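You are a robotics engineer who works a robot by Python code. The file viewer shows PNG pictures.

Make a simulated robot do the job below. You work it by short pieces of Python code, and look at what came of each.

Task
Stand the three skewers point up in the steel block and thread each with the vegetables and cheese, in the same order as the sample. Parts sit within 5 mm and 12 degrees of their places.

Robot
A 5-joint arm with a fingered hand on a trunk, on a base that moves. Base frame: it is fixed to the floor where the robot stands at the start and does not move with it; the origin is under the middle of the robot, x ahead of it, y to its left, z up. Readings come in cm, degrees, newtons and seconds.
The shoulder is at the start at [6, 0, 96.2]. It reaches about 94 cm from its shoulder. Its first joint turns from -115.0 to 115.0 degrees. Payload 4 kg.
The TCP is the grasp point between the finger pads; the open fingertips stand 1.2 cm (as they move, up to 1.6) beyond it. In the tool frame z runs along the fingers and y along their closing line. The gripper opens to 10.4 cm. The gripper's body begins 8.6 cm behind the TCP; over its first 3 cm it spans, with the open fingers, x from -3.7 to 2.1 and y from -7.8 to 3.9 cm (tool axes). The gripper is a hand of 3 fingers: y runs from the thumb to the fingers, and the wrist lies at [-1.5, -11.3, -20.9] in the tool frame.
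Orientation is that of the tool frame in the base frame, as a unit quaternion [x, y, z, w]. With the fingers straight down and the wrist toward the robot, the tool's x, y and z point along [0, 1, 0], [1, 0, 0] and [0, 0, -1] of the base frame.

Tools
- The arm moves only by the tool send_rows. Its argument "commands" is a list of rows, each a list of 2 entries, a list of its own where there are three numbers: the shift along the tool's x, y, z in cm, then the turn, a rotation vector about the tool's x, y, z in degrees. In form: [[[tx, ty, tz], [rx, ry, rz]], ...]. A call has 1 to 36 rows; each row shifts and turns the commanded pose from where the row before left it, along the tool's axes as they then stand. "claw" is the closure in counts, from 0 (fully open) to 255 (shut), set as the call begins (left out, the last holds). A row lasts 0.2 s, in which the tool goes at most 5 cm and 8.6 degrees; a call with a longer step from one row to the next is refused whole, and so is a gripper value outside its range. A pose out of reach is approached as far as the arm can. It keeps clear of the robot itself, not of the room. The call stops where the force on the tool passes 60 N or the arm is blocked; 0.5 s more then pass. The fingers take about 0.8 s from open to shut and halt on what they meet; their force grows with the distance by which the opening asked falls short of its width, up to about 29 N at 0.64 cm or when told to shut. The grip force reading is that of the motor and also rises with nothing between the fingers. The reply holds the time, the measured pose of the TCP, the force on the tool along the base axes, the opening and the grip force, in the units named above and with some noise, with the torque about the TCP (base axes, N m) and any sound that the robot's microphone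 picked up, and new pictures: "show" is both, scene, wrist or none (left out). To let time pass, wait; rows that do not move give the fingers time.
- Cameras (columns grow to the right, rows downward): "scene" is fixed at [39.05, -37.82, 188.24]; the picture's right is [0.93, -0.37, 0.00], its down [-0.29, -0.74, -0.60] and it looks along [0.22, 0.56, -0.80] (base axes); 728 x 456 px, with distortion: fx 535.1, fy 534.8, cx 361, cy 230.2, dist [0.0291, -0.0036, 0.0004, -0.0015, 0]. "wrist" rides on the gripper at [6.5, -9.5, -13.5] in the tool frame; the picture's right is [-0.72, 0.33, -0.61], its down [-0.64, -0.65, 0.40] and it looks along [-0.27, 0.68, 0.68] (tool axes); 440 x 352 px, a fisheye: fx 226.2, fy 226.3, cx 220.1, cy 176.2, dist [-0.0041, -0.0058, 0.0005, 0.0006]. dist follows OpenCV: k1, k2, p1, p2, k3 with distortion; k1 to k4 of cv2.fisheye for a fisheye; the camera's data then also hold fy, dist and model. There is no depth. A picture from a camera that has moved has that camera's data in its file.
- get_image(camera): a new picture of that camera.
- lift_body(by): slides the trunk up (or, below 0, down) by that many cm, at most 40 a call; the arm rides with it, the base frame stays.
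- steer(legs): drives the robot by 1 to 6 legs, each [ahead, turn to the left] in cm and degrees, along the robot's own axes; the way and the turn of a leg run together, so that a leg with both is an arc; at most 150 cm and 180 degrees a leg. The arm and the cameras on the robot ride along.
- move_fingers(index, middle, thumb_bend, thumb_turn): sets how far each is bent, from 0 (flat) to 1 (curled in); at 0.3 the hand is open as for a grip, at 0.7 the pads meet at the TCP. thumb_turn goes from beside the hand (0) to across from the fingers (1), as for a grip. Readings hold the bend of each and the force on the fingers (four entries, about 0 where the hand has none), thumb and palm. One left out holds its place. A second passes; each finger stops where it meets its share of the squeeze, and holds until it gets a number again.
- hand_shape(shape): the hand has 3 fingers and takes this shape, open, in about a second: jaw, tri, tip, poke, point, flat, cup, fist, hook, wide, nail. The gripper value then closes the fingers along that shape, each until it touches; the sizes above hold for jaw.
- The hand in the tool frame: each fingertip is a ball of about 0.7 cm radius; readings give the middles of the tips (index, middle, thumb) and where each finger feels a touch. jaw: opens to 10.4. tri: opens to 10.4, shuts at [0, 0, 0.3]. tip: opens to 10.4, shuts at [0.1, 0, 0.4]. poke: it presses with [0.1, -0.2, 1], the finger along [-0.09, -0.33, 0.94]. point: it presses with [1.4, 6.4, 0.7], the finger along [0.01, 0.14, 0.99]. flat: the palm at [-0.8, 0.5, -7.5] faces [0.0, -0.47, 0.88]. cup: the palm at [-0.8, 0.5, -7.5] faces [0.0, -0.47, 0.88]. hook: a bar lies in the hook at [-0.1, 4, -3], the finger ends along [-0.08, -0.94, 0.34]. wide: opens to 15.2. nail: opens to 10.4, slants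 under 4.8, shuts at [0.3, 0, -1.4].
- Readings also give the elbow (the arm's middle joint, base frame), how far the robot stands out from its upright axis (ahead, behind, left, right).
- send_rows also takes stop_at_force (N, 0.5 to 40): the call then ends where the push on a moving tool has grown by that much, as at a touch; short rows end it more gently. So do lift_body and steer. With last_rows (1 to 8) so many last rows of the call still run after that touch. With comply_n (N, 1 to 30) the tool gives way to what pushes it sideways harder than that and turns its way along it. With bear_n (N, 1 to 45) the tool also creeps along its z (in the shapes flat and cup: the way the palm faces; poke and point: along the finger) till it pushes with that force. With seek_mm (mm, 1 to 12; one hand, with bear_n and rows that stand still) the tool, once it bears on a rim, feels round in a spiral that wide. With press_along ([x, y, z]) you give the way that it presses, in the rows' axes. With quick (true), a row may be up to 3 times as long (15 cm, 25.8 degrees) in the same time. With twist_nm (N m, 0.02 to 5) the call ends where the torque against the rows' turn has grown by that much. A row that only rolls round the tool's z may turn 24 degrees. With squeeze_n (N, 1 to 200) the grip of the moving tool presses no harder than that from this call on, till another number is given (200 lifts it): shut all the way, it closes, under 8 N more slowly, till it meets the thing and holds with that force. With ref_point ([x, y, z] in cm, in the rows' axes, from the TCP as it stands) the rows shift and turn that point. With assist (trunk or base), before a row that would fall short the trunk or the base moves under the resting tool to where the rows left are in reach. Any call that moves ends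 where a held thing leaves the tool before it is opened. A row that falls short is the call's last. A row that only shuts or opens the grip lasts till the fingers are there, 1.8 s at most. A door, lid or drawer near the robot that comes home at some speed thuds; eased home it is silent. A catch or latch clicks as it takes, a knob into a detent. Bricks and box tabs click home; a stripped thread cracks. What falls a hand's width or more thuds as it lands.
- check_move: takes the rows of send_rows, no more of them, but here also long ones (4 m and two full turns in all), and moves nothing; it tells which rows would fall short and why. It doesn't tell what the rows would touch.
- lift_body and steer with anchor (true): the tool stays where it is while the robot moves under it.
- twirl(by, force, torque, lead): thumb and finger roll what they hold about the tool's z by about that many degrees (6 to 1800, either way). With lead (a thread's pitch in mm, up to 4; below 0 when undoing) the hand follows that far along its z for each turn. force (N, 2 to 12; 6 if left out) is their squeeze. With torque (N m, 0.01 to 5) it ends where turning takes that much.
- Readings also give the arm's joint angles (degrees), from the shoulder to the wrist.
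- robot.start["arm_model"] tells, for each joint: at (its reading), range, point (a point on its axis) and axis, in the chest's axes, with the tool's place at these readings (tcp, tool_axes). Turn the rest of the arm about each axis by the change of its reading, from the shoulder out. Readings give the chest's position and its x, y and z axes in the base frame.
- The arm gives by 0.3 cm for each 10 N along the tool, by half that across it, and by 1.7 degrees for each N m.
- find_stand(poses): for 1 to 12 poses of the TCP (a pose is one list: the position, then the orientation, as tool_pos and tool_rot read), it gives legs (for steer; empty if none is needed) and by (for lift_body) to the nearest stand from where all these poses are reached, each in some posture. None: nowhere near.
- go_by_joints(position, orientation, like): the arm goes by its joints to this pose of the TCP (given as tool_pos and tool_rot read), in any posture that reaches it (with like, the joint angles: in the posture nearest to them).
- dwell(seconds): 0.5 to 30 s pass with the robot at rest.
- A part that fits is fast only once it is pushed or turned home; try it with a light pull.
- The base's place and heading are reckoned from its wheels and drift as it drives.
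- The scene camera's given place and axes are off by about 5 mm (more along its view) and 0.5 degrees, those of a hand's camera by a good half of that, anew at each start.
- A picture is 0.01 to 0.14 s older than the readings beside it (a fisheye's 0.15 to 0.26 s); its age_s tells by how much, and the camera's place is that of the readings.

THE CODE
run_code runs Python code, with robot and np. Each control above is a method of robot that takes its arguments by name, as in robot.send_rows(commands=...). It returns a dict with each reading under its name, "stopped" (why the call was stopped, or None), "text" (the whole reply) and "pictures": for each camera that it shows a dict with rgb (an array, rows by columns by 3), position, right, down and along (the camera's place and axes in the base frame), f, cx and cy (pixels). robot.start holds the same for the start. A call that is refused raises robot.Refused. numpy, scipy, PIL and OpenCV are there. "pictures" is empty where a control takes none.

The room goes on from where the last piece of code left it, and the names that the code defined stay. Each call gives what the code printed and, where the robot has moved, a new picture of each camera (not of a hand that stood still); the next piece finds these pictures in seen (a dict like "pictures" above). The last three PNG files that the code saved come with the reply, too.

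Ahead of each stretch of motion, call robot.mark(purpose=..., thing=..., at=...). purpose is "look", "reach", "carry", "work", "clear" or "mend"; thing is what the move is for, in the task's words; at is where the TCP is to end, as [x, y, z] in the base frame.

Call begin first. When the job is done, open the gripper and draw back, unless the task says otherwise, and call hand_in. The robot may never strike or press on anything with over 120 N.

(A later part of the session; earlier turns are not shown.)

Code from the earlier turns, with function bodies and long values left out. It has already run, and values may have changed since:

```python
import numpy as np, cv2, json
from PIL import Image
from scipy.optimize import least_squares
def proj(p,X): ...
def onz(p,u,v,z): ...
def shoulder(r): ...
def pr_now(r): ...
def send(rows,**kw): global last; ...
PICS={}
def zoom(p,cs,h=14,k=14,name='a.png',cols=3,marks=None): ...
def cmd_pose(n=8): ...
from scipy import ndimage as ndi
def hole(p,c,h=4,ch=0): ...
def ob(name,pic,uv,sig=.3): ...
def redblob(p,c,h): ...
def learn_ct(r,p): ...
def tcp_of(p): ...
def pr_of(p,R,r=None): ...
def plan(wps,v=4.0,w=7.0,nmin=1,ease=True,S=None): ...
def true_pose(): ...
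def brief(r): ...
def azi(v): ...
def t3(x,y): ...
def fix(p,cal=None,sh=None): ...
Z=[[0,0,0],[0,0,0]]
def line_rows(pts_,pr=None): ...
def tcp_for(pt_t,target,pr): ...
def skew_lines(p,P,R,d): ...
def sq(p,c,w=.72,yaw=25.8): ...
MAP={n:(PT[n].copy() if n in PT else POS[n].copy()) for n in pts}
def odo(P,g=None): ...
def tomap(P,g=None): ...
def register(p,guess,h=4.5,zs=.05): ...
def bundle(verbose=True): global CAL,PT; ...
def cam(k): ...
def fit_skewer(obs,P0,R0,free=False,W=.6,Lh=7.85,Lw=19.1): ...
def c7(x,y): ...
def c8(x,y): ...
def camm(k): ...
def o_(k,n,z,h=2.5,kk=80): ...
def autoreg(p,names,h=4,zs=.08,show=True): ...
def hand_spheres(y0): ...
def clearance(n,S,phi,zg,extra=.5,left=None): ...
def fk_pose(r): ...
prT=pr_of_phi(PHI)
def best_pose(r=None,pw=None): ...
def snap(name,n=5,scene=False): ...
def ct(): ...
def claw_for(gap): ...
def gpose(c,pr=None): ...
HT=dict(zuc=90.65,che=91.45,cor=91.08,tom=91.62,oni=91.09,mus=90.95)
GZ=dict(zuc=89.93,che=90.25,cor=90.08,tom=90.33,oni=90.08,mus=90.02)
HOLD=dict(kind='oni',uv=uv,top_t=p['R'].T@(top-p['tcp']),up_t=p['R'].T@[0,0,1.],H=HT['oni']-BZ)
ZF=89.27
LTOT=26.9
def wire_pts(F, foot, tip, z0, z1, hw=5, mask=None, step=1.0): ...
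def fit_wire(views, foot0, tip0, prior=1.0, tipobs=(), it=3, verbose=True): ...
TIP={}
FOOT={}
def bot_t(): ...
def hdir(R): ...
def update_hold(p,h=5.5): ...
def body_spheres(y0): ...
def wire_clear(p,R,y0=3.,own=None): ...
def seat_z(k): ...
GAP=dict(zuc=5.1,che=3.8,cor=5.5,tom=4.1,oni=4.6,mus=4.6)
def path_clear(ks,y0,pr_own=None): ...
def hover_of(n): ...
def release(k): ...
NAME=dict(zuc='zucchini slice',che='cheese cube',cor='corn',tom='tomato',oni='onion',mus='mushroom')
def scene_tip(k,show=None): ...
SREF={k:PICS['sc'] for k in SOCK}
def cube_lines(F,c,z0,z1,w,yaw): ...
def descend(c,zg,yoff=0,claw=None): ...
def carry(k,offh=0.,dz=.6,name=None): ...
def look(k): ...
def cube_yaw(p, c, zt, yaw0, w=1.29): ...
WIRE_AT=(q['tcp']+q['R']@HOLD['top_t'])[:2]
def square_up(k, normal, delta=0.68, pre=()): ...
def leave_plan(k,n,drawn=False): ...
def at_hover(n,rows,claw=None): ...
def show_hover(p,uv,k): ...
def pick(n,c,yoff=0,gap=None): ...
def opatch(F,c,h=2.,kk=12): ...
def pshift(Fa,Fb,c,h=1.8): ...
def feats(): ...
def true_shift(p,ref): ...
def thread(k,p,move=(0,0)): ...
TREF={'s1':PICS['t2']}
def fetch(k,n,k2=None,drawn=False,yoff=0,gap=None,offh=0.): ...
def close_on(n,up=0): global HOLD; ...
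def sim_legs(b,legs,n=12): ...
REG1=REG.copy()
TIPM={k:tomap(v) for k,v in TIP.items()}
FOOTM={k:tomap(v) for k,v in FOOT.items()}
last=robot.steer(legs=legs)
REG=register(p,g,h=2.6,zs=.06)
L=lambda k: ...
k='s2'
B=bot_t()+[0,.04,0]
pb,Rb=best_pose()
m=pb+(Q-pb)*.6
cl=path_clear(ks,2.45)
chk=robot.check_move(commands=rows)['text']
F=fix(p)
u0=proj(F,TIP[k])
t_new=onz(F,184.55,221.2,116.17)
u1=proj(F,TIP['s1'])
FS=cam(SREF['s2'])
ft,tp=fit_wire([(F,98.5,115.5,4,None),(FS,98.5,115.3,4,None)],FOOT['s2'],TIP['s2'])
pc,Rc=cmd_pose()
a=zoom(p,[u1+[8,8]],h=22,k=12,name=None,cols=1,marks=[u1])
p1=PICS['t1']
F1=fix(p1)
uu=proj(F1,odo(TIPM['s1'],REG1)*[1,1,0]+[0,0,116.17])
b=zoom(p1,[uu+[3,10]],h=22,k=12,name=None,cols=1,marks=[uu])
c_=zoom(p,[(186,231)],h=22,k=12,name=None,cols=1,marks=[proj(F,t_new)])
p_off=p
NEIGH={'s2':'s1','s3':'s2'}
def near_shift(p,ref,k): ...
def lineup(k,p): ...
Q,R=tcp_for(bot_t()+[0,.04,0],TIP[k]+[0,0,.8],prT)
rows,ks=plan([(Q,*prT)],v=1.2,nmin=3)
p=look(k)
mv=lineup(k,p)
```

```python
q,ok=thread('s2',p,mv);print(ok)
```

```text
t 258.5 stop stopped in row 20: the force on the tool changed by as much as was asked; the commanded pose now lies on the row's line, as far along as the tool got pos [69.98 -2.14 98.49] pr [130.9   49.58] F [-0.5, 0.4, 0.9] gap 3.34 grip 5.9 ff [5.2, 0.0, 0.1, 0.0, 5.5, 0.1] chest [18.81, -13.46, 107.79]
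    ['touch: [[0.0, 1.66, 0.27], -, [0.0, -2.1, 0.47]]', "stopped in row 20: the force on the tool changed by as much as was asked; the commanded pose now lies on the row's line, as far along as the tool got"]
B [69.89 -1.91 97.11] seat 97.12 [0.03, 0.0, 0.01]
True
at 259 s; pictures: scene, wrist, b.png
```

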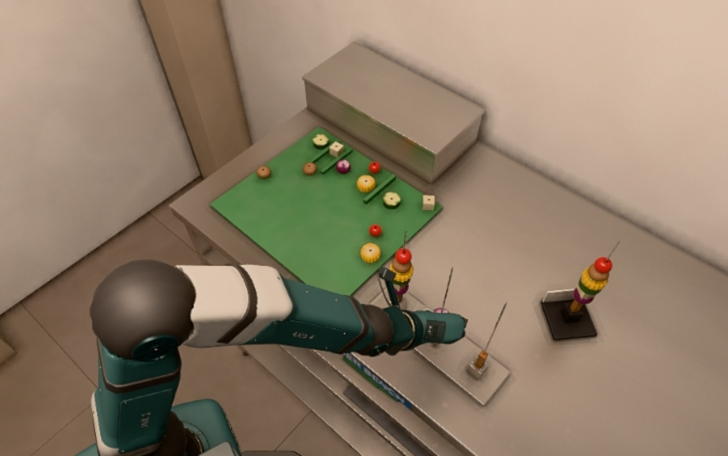

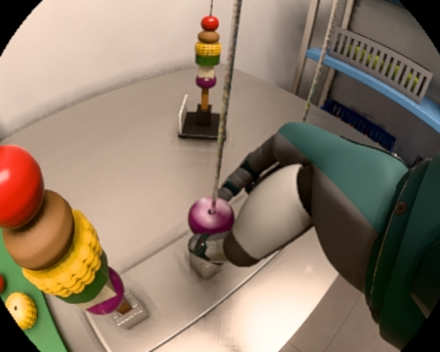

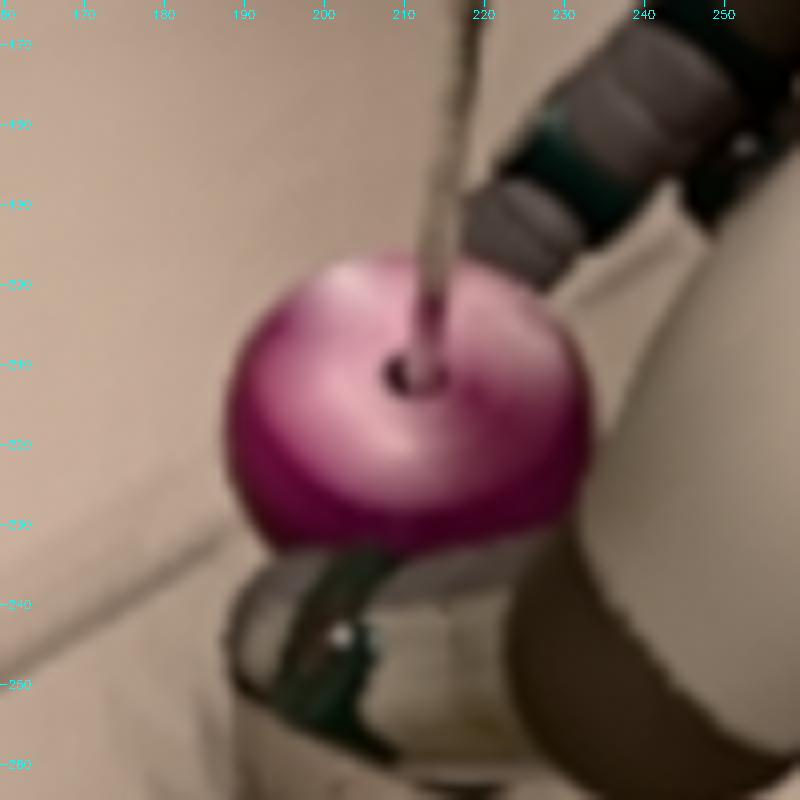

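```python
def leave_plan(k,n,drawn=False,end=None):
    pb,Rb=best_pose();hv=hdir(Rb);S=shoulder(last);h=hover_of(n) if end is None else end
    s1=np.r_[TIP['s1'][:2],0];r1=(s1-S)*[1,1,0];r1/=np.linalg.norm(r1);l1=np.array([-r1[1],r1[0],0]);own=np.r_[TIP[k][:2],0];nb=np.r_[TIP[NEIGH[k]][:2],0]
    y0=last['finger_gap']/2+.7;best=None
    for zt in (119.2,119.8,120.5):
      for far in (5,7,9,11):
        for drop in (4.,2.,.5):
            u=(nb-own)/np.linalg.norm(nb-own);base=pb*[1,1,0]
            wps=[pb+[0,0,3.]-(0 if drawn else .6)*hv]
            if pb[2]<110: wps.append(base-(0 if drawn else 1.)*hv+[0,0,114.])
            wps.append(base-(0 if drawn else 1.)*hv+u*2.2+[0,0,zt-.9])
            if k=='s3': wps.append(nb-1.*hv+[0,0,zt])
            t=(h-s1)*[1,1,0];Lh=np.linalg.norm(t);t/=Lh;t=(t+l1)/np.linalg.norm(t+l1)
            wps.append(s1-.5*hv+[0,0,zt]);wps.append(s1+t*min(far,Lh*.62)+[0,0,zt-drop])
            d=(wps[-1]-h)*[1,1,0];L=np.linalg.norm(d);wps+=[h+d/L*min(2.5,L*.2)+[0,0,2.8],h]
            rows,ks=plan([(w,*prT) for w in wps],v=4.3);cl=path_clear(ks,y0);sc=cl[3:].min()
            if best is None or sc>best[0]+.15: best=(sc,rows,ks,cl,(zt,far,drop))
            if sc>1.7: break
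        if best[0]>1.7: break
      if best[0]>1.7: break
    sc,rows,ks,cl,par=best
    chk=robot.check_move(commands=rows)['text'];print(par,'clear',cl.min(1)[:6],cl[3:].min(0),'rows',len(rows),chk.split('\n')[0]);assert 'every row' in chk and sc>1.2
    return rows,ks
_g=last['finger_gap'];last['finger_gap']=5.0
rows,ks=leave_plan('s2','che2');print(ks[:,:3].round(1).tolist());print(path_clear(ks,3.2).min(1))
last['finger_gap']=_g
print(wire_clear(q['tcp'],q['R'],3.2,'s2'))
Sm=tomap(shoulder(last))
for n in ('che2','che1'): print(n,clearance(n,Sm,-35,GZ['che']))
print('handle heading',25.8+REG[3],'pinch at s2',azi(q['R'][:,1]))
```

```text
(120.5, 5, 2.0) clear [2.1 2.1 2.1 2.1 2.1 2.2] [2.5 1.8 2.7] rows 19 every row is in reach
[[69.8, -2.6, 100.6], [69.6, -2.8, 104.7], [69.6, -2.9, 108.7], [69.5, -3.0, 112.8], [69.2, -2.5, 116.8], [68.3, -0.4, 119.8], [66.5, 3.2, 120.3], [65.5, 7.1, 120.5], [66.4, 10.8, 119.2], [67.8, 14.0, 117.1], [69.6, 16.5, 114.5], [71.6, 18.6, 111.7], [73.7, 20.4, 108.8], [75.9, 22.1, 105.8], [78.1, 23.6, 102.7], [80.2, 25.3, 99.7], [82.3, 27.0, 96.7], [83.7, 28.5, 94.4], [84.4, 29.1, 93.3]]
[2.1 2.1 2.1 2.1 2.1 2.2 2.2 2.4 2.1 1.8 2.6 3.2 4.1 3.9 4.1 3.8 4.2 3.9 4.4 5.  5.  4.6 4.  3.  2.5 2.5 2.6 2.7 2.8 2.9 3.5 3.7 3.9 4.4 5.1 5.5]
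{'s1': 4.3, 's2': 2.1, 's3': 3.3}
che2 yaz -10 reach 58.7 box 1.31 zuc2 3.14
che1 yaz 11 reach 63.9 rib1 0.31 rib0 0.61
handle heading 24.477518022202595 pinch at s2 -35.66867110376614
at 259 s; pictures: scene, wrist
```

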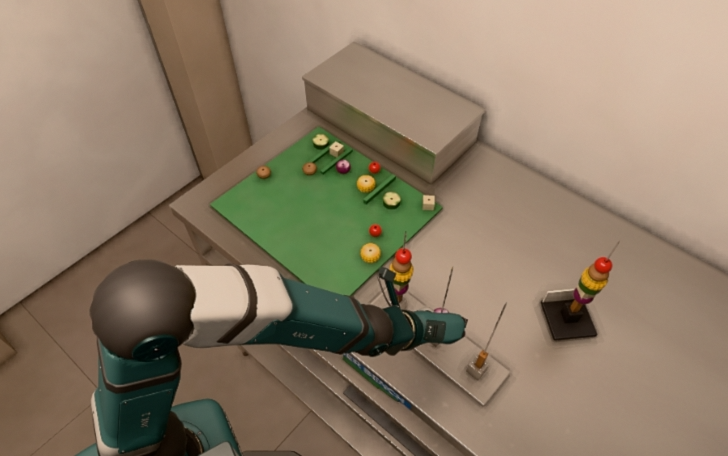

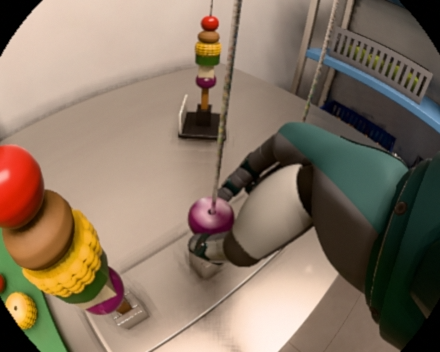

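```python
def leave_plan(k,n,drawn=False,end=None):
    pb,Rb=best_pose();hv=hdir(Rb);S=shoulder(last);h=hover_of(n) if end is None else end
    s1=np.r_[TIP['s1'][:2],0];r1=(s1-S)*[1,1,0];r1/=np.linalg.norm(r1);l1=np.array([-r1[1],r1[0],0]);own=np.r_[TIP[k][:2],0];nb=np.r_[TIP[NEIGH[k]][:2],0]
    y0=last['finger_gap']/2+.7;best=None
    for zt in (120.,120.6):
      for far in (5,7,9,11):
        for drop in (3.,1.8,.5):
            u=(nb-own)/np.linalg.norm(nb-own);base=pb*[1,1,0]-(0 if drawn else .25)*hv
            wps=[base+[0,0,pb[2]+3.],base+[0,0,116.6],base+u*1.8+[0,0,zt-.6]]
            if k=='s3': wps.append(nb-.8*hv+[0,0,zt])
            t=(h-s1)*[1,1,0];Lh=np.linalg.norm(t);t/=Lh;t=(t+l1)/np.linalg.norm(t+l1)
            wps.append(s1-.3*hv+[0,0,zt]);wps.append(s1+t*min(far,Lh*.62)+[0,0,zt-drop])
            d=(wps[-1]-h)*[1,1,0];L=np.linalg.norm(d);wps+=[h+d/L*min(2.5,L*.2)+[0,0,3.2],h]
            rows,ks=plan([(w,*prT) for w in wps],v=4.3);cl=path_clear(ks,y0);sc=cl[3:].min()
            if best is None or sc>best[0]+.15: best=(sc,rows,ks,cl,(zt,far,drop))
            if sc>1.85: break
        if best[0]>1.85: break
      if best[0]>1.85: break
    sc,rows,ks,cl,par=best
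    chk=robot.check_move(commands=rows)['text'];print(par,'clear',cl.min(1)[:6],cl[3:].min(0),'rows',len(rows),chk.split('\n')[0]);assert 'every row' in chk and sc>1.2
    return rows,ks
def to_hover(k,n,drawn=False,gap=None,k2=None):
    if not drawn: release(k)
    rows,ks=leave_plan(k,n,drawn);need=gap or GAP[n[:3]]
    p,c,uv=at_hover(n,rows,claw_for(need+.1) if last['finger_gap']<need else None);show_hover(p,uv,k2 or k);Image.open('a.png').save('c.png')
    return p,c
p,c=to_hover('s2','che2')
print(cube_yaw(p,c,HT['che'],0),azi(p['R'][:,1]))
```

```text
t 259.7 stop None pos [69.98 -2.14 98.48] pr [130.9   49.56] F [0.0, -0.1, 0.1] gap 5.16 grip 0.0 ff [0.0, 0.0, 0.0, 0.1, 0.1, 0.0] chest [18.82, -13.46, 107.79]
    ['mean force: [-0.01, 0.0, 0.43]']
(120.0, 5, 3.0) clear [0.8 2.2 2.2 2.2 2.2 2.2] [2.  2.  3.1] rows 18 every row is in reach
t 263.8 stop None pos [84.49 29.19 93.19] pr [130.96  49.24] F [-0.8, -0.2, 0.2] gap 5.16 grip 0.1 ff [0.0, 0.0, 0.0, 0.0, 0.0, 0.0] chest [18.82, -13.46, 107.79]
    ['mean force: [0.25, -0.12, -0.16]']
hole [211.93 227.09] [84.49 29.17 91.45] map [84.45 29.28 91.47]
scene wire offsets px: n 43 upper -0.43 lower -0.26
(array([ 84.43,  29.15, -26.26]), np.float64(-118.96759033203125)) -11.090183573433789
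at 264 s; pictures: scene, wrist, a.png, c.png
```

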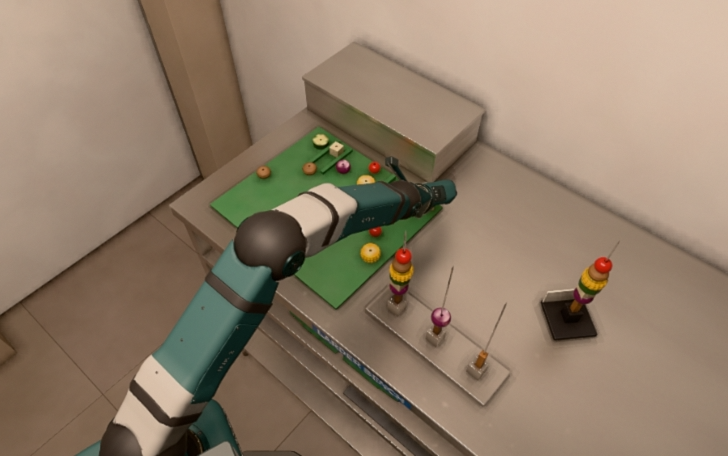

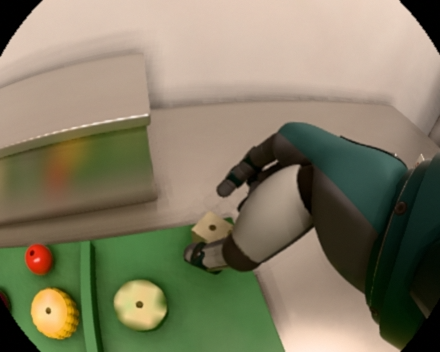

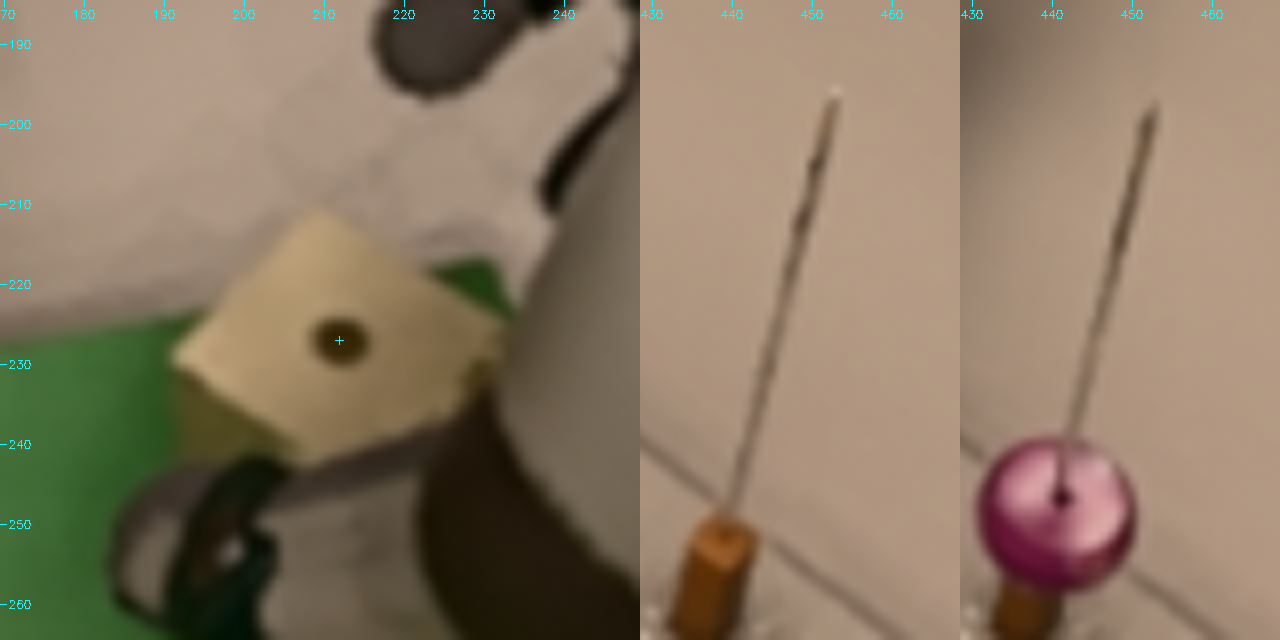

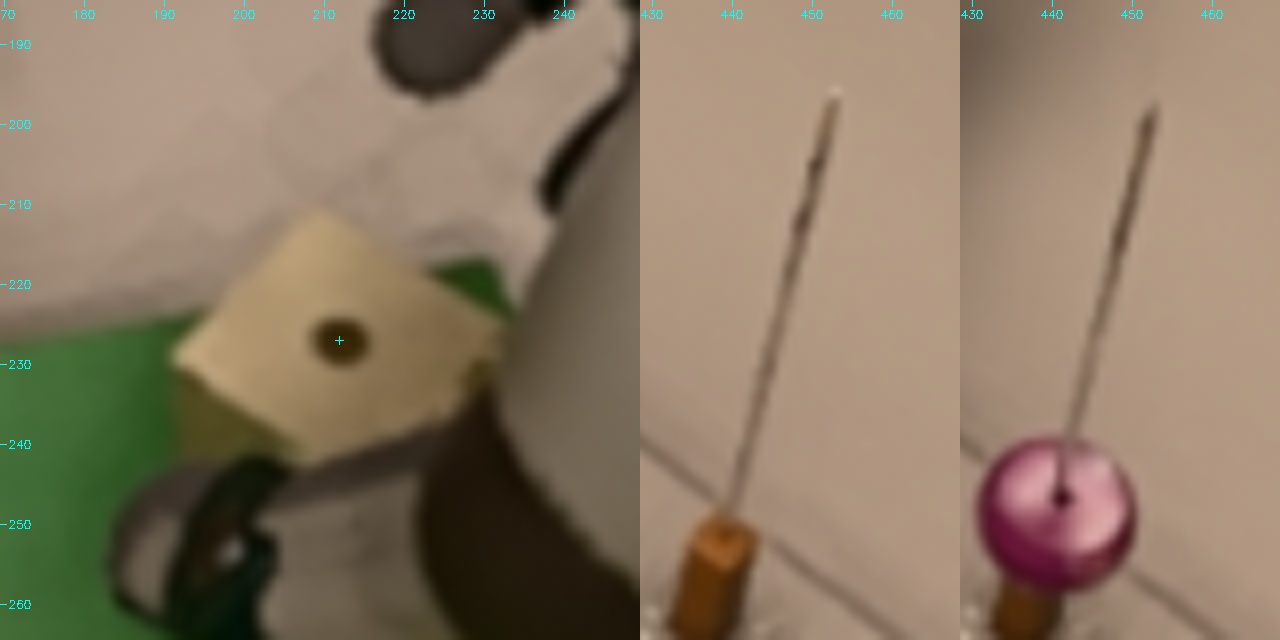

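```python
def wire_off(p,k,z1=109):
    F=fix(p);z0=seat_z(k)+.8
    d,e=(near_shift(p,TREF[k],k))
    sh=np.r_[d,0];U,zz,cen,I=wire_pts(F,FOOT[k]+sh,TIP[k]+sh,z0,z1,4.5)
    m=U[:,1]>259 if len(U) else []
    if len(U) and m.sum()>2: print('wrist wire offset px (+ = left of the line?)',np.median(cen[m]).round(2),'n',m.sum(),'z',zz[m].min().round(1),zz[m].max().round(1),'u seen-pred',np.median(U[m,0]-np.array([proj(F,FOOT[k]+sh+(TIP[k]-FOOT[k])*(z-ZF)/LTOT)[0] for z in zz[m]])).round(2))
    else: print('wire not seen')
wire_off(PICS['ref_s2'],'s2')
p=pick('che2',c)
if p is not None:
    print(cube_yaw(p,p['tcp']+p['R']@HOLD['top_t'],HT['che'],0),azi(p['R'][:,1]))
    p=carry('s2',dz=.8)
    if p is not None: mv=lineup('s2',p);print(mv);wire_off(p,'s2')
```

```text
neighbour tomato shift [-0.08  0.03] rms 0.15
wrist wire offset px (+ = left of the line?) -0.12 n 13 z 100.0 106.8 u seen-pred -0.12
t 265.5 stop None pos [84.35 28.97 90.63] pr [130.91  49.24] F [-0.1, 0.1, 1.6] gap 4.08 grip 0.2 ff [0.0, 0.1, 0.1, 0.0, 0.1, 0.1] chest [18.83, -13.45, 107.79]
t 267.0 stop None pos [84.33 28.96 90.62] pr [130.94  49.24] F [-0.3, 0.3, 0.3] gap 2.65 grip 5.7 ff [4.6, 0.0, 0.0, 0.0, 4.9, 0.0] chest [18.83, -13.45, 107.79]
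    ['mean force: [-0.12, 0.0, -0.09]', 'touch: [[0.29, 1.53, 0.45], -, [-0.07, -1.11, 0.23]]']
hole [211.06 206.99] top in tool [ 0.8   0.05 -0.63] bottom [-0.6   0.05  1.38] tips [0.03 1.95 0.29] [ 0.05 -1.8   0.33] mid [0.04 0.07 0.31]
(array([ 84.48,  29.26, -21.17]), np.float64(-196.28607177734375)) -11.163591688426116
bulge 0 clear 3.4 2.5 rows 14
t 270.5 stop None pos [ 69.71  -2.08 118.38] pr [130.77  49.46] F [-0.2, 0.6, 0.1] gap 2.37 grip 5.8 ff [4.7, 0.1, 0.0, 0.0, 4.7, 0.0] chest [18.82, -13.45, 107.79]
    ['mean force: [-0.24, -0.19, -0.42]', 'touch: [[0.04, 1.39, 0.41], -, [-0.13, -1.11, 0.16]]']
hole moved [0.81 0.46] top in tool [ 0.74  0.04 -0.67]
B [ 69.99  -1.96 116.82] tip-B [-0.05 -0.02 -0.65] along h -0.05 y -0.03
{'pf': [-0.67, -0.62], 'sbase2': [-0.23, -0.02], 'cor2': [-0.2, -0.11], 'tom2': [-0.22, -0.1], 'zuc2': [-0.3, -0.14]}
neighbour tomato shift [-0.08 -0.02] rms 0.15
B reading [69.99 -1.96] by picture [70.07 -1.93] commanded [69.9  -2.03] tip [69.94 -1.98]
[-0.07 -0.01]
neighbour tomato shift [-0.08 -0.02] rms 0.15
wrist wire offset px (+ = left of the line?) -0.29 n 12 z 101.5 106.4 u seen-pred -0.29
at 270 s; pictures: scene, wrist, b.png, a.png
```

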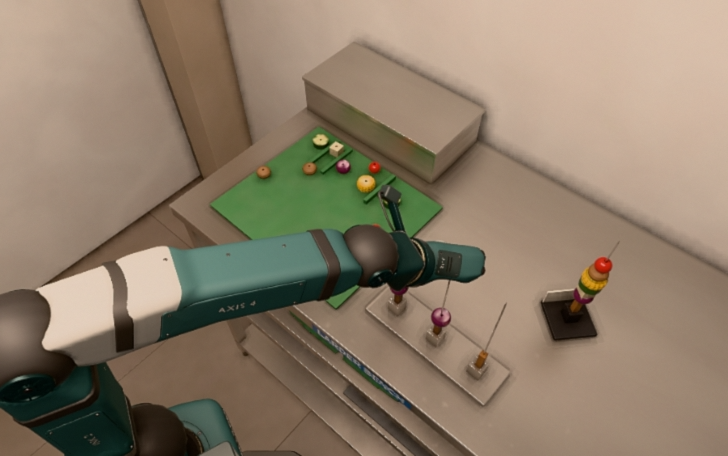

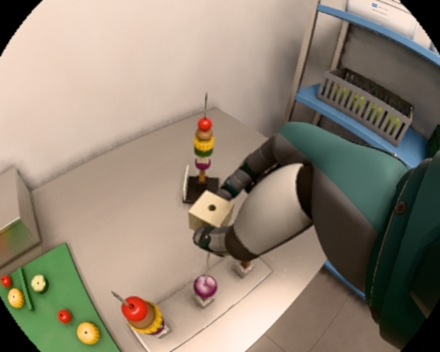

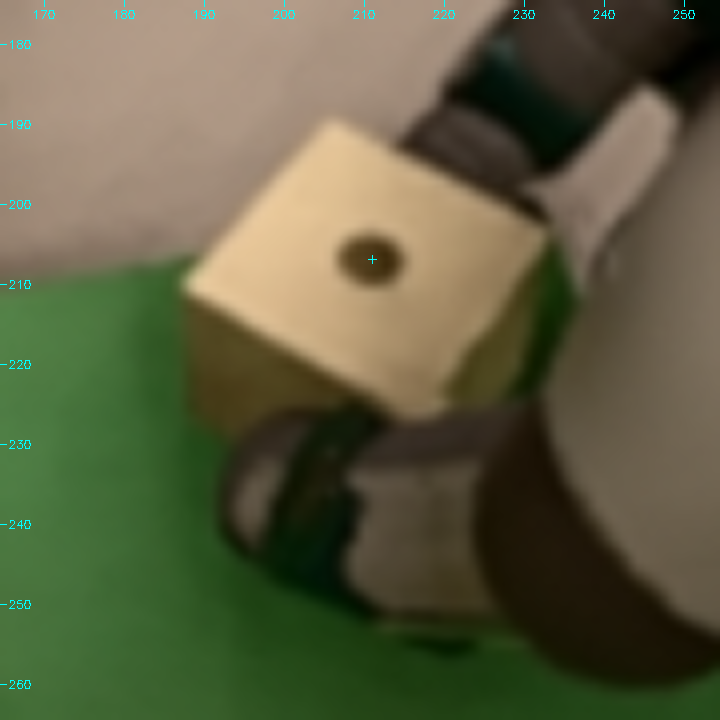

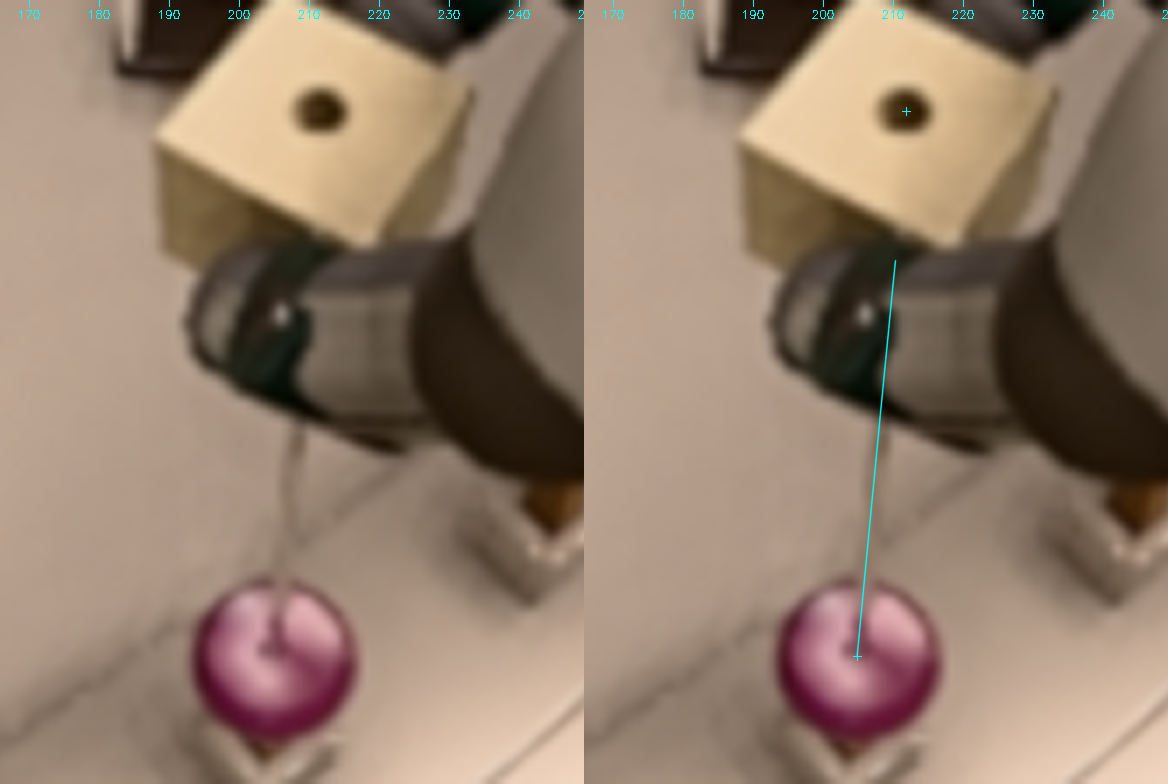

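```python
q,ok=thread('s2',p,mv+[-.03,.03]);print(ok)
if ok:
    ctop=q['tcp']+q['R']@HOLD['top_t'];print(ctop,cube_yaw(q,ctop,ctop[2],-45),'pinch',azi(q['R'][:,1]),'wanted',25.8+REG[3]-90)
```

```text
t 280.0 stop stopped in row 21: the force on the tool changed by as much as was asked; the commanded pose now lies on the row's line, as far along as the tool got pos [ 69.5   -2.02 100.7 ] pr [130.85  49.55] F [0.4, 0.2, 0.4] gap 2.39 grip 5.6 ff [4.8, 0.0, 0.0, 0.1, 4.9, 0.1] chest [18.81, -13.46, 107.79]
    ['touch: [[0.11, 1.35, 0.36], -, [-0.08, -1.19, 0.17]]', "stopped in row 21: the force on the tool changed by as much as was asked; the commanded pose now lies on the row's line, as far along as the tool got"]
B [69.73 -1.92 99.13] seat 99.21 [-0.03, -0.03, -0.02]
True
[ 69.72  -1.93 101.58] (array([ 69.74,  -1.83, -46.16]), np.float64(-190.61346435546875)) pinch -35.49097037174224 wanted -65.52248197779741
at 280 s; pictures: scene, wrist, b.png
```

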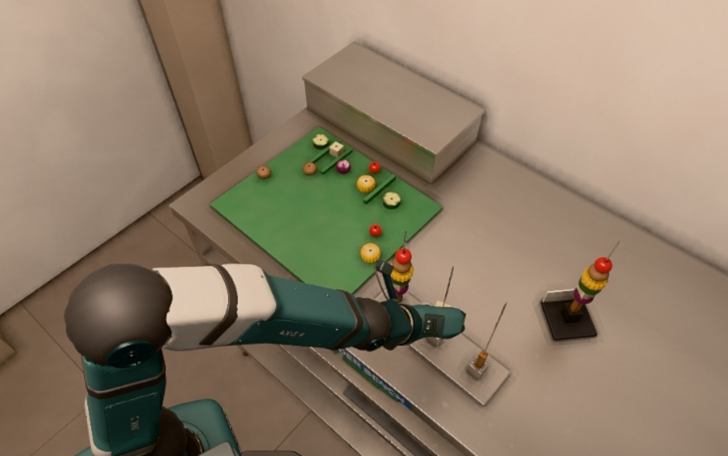

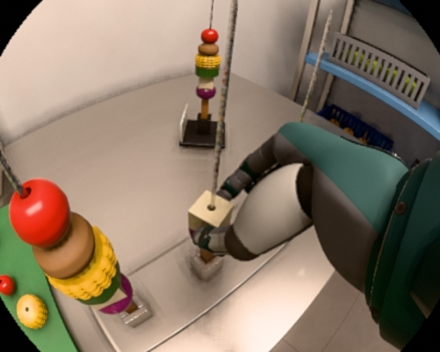

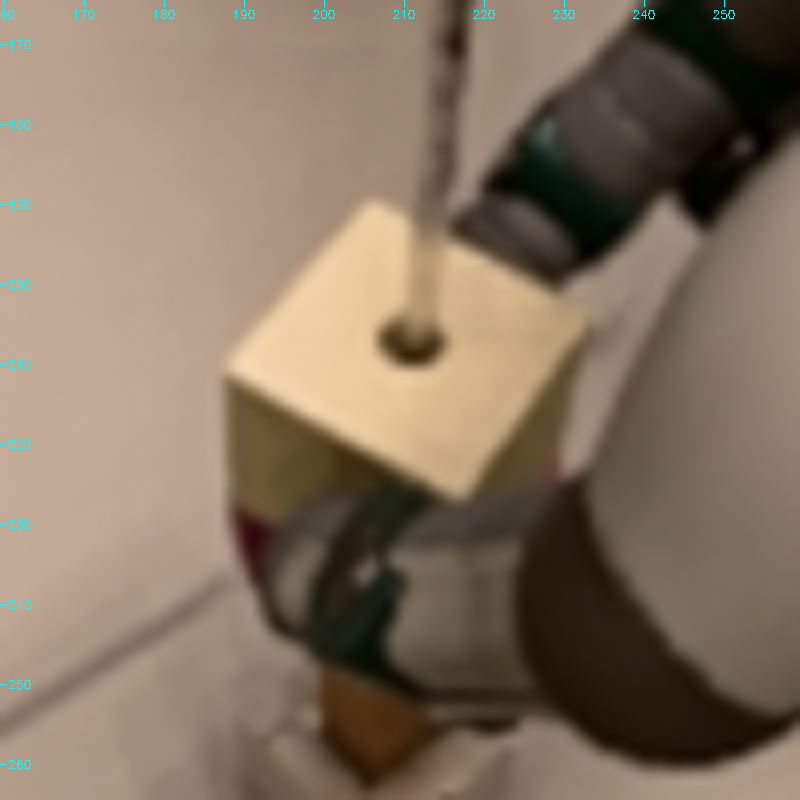

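```python
w1=odo(TIPM['s1'],REG1)[:2]*.45+odo(FOOTM['s1'],REG1)[:2]*.55;print('s1: cube centre minus wire',WIRE_AT-w1)
off=np.clip(WIRE_AT-w1,-.15,.15)
WIRE_AT=.5*(ctop[:2])+.5*(TIP['s2'][:2]*.45+FOOT['s2'][:2]*.55+[-.02,.02]+off);print(WIRE_AT)
release('s2')
robot.mark(purpose='work',thing=NAME['che'],at=(q['tcp']-2.6*hdir(q['R'])).round(1).tolist())
r=square_up('s2',(25.8+REG[3]-90)-azi(q['R'][:,1]),.58)
send([Z]) if False else None
n=snap('n_che2',6);print(cube_yaw(n,np.r_[TIP['s2'][:2],101.6],101.6,-65),'wanted',25.8+REG[3]-90)
zoom(n,[proj(fix(n),np.r_[TIP['s2'][:2],101.])],h=45,k=8,name='a.png',cols=1);None
```

```text
s1: cube centre minus wire [-0.05 -0.16]
[69.79 -2.02]
t 281.1 stop None pos [ 69.5   -2.02 100.66] pr [130.88  49.56] F [-0.9, -0.1, -0.6] gap 4.31 grip 0.0 ff [0.0, 0.1, 0.0, 0.0, 0.0, 0.0] chest [18.82, -13.46, 107.79]
    ['mean force: [0.0, 0.27, 0.4]']
[2.68 0.09] [[2.25, -0.85], [1.15, -1.42], [0.83, -1.63], [0.58, -1.84], [0.11, -2.95]]
t 283.6 stop None pos [ 65.7   -3.11 100.68] pr [130.71  49.23] F [0.0, -0.3, -0.1] gap 4.34 grip 0.2 ff [0.1, 0.0, 0.0, 0.0, 0.0, 0.0] chest [18.8, -13.46, 107.79]
(array([ 69.49,  -2.06, -63.69]), np.float64(-182.67044067382812)) wanted -65.52248197779741
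at 284 s; pictures: scene, wrist, a.png
```

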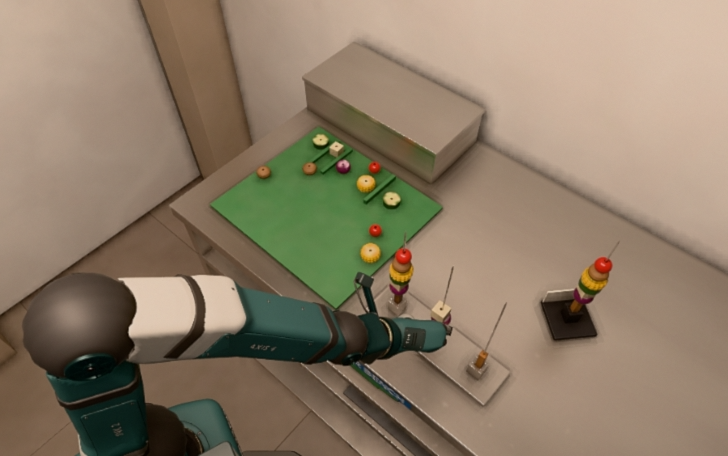

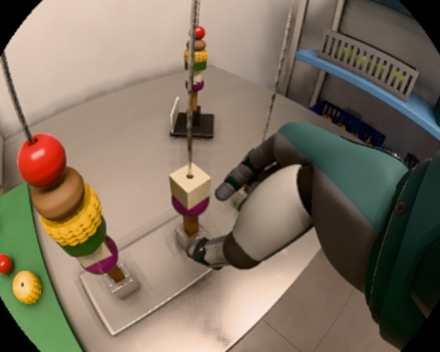

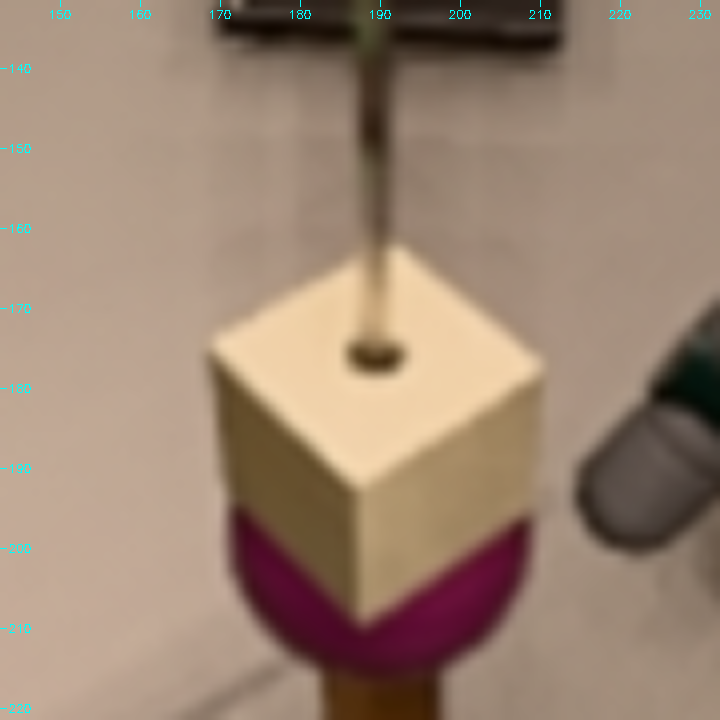

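```python
p,c=to_hover('s2','zuc2',drawn=True)
Fn=fix(PICS['n_che2']);FS=cam('sc')
ft,tp=fit_wire([(Fn,102.5,114,5,None),(FS,104,115.3,4,None)],FOOT['s2'],TIP['s2'],prior=.5)
ft1,tp1=fit_wire([(Fn,110.5,115,6,None)],FOOT['s1'],TIP['s1'],prior=.5);print(TIP,FOOT)
def scene_tip_shift(k,sc=None):
    sc=sc or PICS['sc'];u=proj(cam('sc'),TIP[k]);yy,xx=np.mgrid[-5:10.01:.5,-5:4.01:.5]
    def pt(p,d):
        g=p['rgb'].astype(float).mean(2);v=ndi.map_coordinates(g,[yy+u[1]+d[1],xx+u[0]+d[0]],order=3);v=v-np.median(v);return v/np.sqrt((v**2).mean())
    A=pt(SREF[k],(0,0));r=least_squares(lambda d:(pt(sc,d)-A).ravel(),[.01,.01],x_scale=.3,diff_step=None,jac=lambda d:np.c_[(pt(sc,d+[.1,0])-pt(sc,d-[.1,0])).ravel()/.2,(pt(sc,d+[0,.1])-pt(sc,d-[0,.1])).ravel()/.2])
    FS=cam('sc');w=(onz(FS,*(u+r.x),116.17)-onz(FS,*u,116.17))[:2];print('tip shift px',r.x.round(2),'cm',w.round(2),'rms %.2f'%np.sqrt(np.mean(r.fun**2)));return w
scene_tip_shift('s2')
```

```text
(120.0, 5, 3.0) clear [0.6 2.3 2.3 2.3 2.3 2.3] [2.6 2.1 5.5] rows 18 every row is in reach
t 287.8 stop None pos [76.72 33.38 93.44] pr [130.88  49.43] F [0.4, -0.2, -0.4] gap 5.1 grip 0.0 ff [0.1, 0.0, 0.0, 0.0, 0.1, 0.1] chest [18.83, -13.44, 107.79]
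    ['mean force: [0.06, 0.19, 0.07]']
hole [210.14 231.34] [76.87 33.59 90.65] map [76.79 33.55 90.67]
scene wire offsets px: n 35 upper -0.41 lower -0.37
wire: foot [69.77 -2.24] tip [69.83 -1.97] n [54, 35] rms px 0.40
wire: foot [65.8   7.13] tip [65.82  7.15] n [63] rms px 0.11
{'s1': array([ 65.82,   7.15, 116.17]), 's2': array([ 69.94,  -1.98, 116.17]), 's3': array([ 74.25, -10.86, 116.17])} {'s1': array([65.8 ,  7.12, 89.27]), 's2': array([69.93, -2.  , 89.27]), 's3': array([ 74.06, -11.1 ,  89.27])}
tip shift px [-0.06  0.9 ] cm [-0.09 -0.15] rms 0.26
at 288 s; pictures: scene, wrist, a.png, c.png
```

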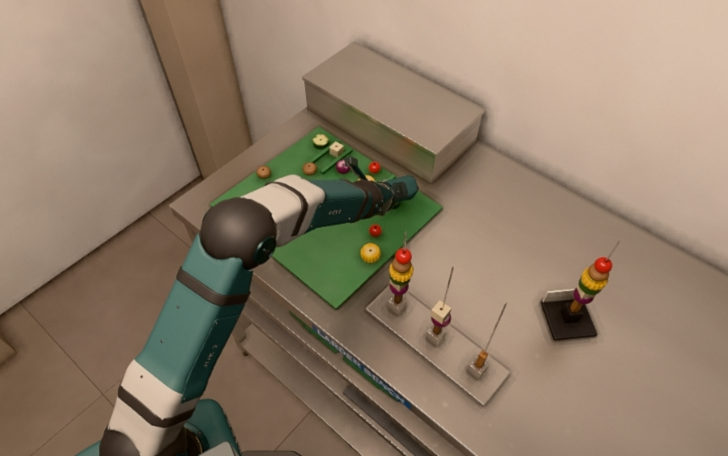

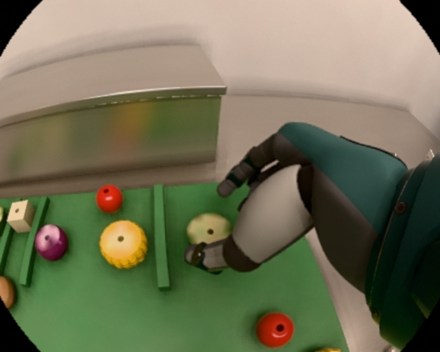

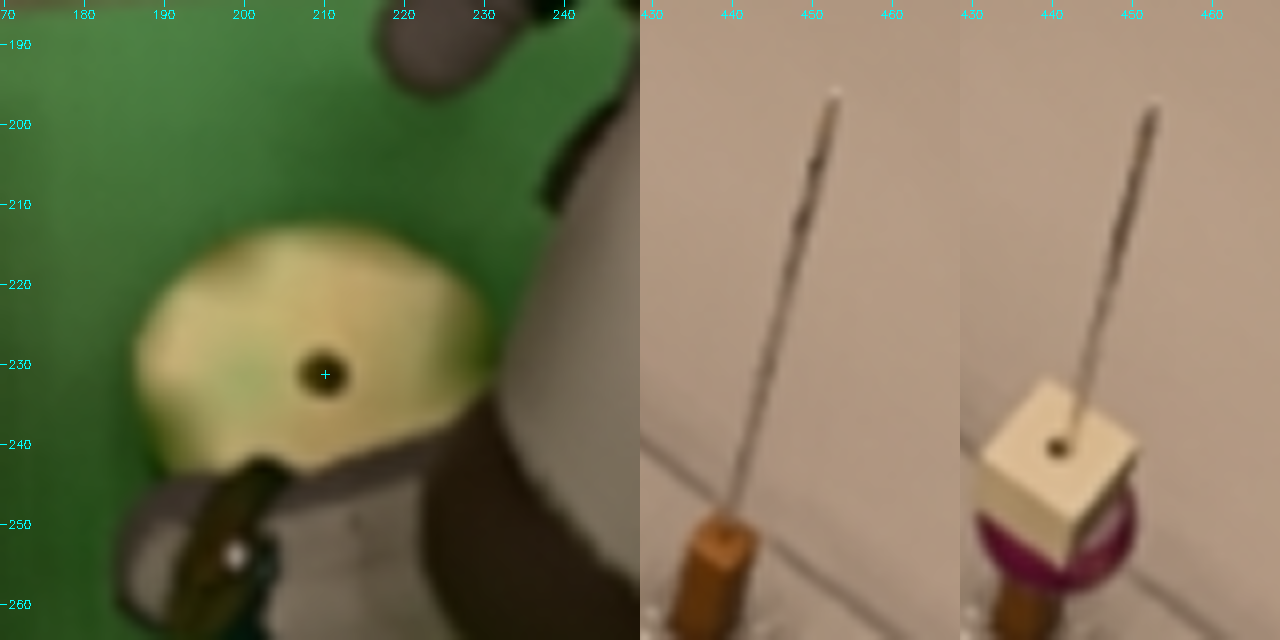

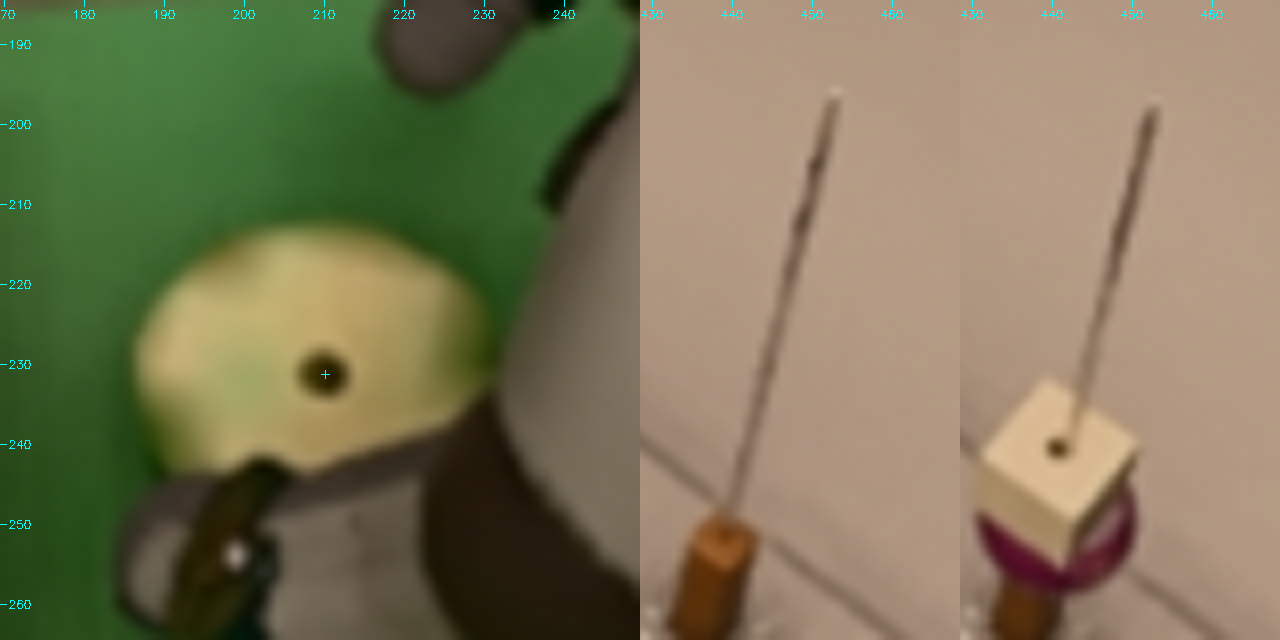

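```python
TIP['s2']=np.array([69.88,-1.99,116.17]);FOOT['s2']=np.array([69.86,-2.06,ZF])
def take(k,n,c,yoff=0,gap=None):
    p=pick(n,c,yoff,gap)
    if p is None: return None,None
    p=carry(k,dz=.8)
    if p is None: return None,None
    mv=lineup(k,p);print('move',mv);wire_off(p,k,111);return p,mv
p,mv=take('s2','zuc2',c)
```

```text
t 289.6 stop None pos [76.84 33.48 90.4 ] pr [130.89  49.52] F [-0.7, 0.1, 0.9] gap 5.1 grip 0.1 ff [0.0, 0.1, 0.1, 0.0, 0.2, 0.1] chest [18.83, -13.44, 107.79]
t 290.7 stop None pos [76.82 33.48 90.4 ] pr [130.9   49.54] F [0.0, 0.2, -0.3] gap 3.88 grip 6.3 ff [3.5, 0.0, 0.0, 0.1, 3.7, 0.0] chest [18.83, -13.45, 107.79]
    ['mean force: [-0.16, 0.05, 0.15]', 'touch: [[-0.01, 2.03, 0.43], -, [-0.05, -2.13, 0.38]]']
hole [211.52 213.5 ] top in tool [ 0.35 -0.1  -0.22] bottom [-0.6  -0.1   1.13] tips [0.04 2.62 0.41] [-0.08 -2.62  0.31] mid [-0.02  0.    0.36]
bulge 0 clear 3.3 2.6 rows 14
t 294.2 stop None pos [ 69.85  -2.22 118.4 ] pr [130.54  49.4 ] F [0.1, -0.4, 0.2] gap 3.58 grip 6.5 ff [5.4, 0.0, 0.0, 0.0, 5.4, 0.0] chest [18.82, -13.45, 107.79]
    ['mean force: [0.03, 0.17, -0.03]', 'touch: [[0.09, 2.06, 0.38], -, [-0.01, -1.96, 0.39]]']
hole moved [-0.14 -0.29] top in tool [ 0.37 -0.08 -0.21]
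B [ 69.9   -2.04 117.02] tip-B [-0.02  0.05 -0.85] along h 0.03 y -0.05
{'pf': [-0.67, -0.47], 'sbase': [2.56, 2.62], 'sbase2': [0.08, 0.21], 'cor2': [-0.17, 0.1], 'tom2': [-0.18, 0.12]}
neighbour tomato shift [-0.04  0.1 ] rms 0.15
B reading [69.9  -2.04] by picture [69.93 -2.14] commanded [69.95 -1.94] tip [69.88 -1.99]
move [-0.06  0.08]
neighbour tomato shift [-0.04  0.1 ] rms 0.15
wrist wire offset px (+ = left of the line?) -0.32 n 9 z 102.5 108.4 u seen-pred -0.32
at 294 s; pictures: scene, wrist, b.png, a.png
```

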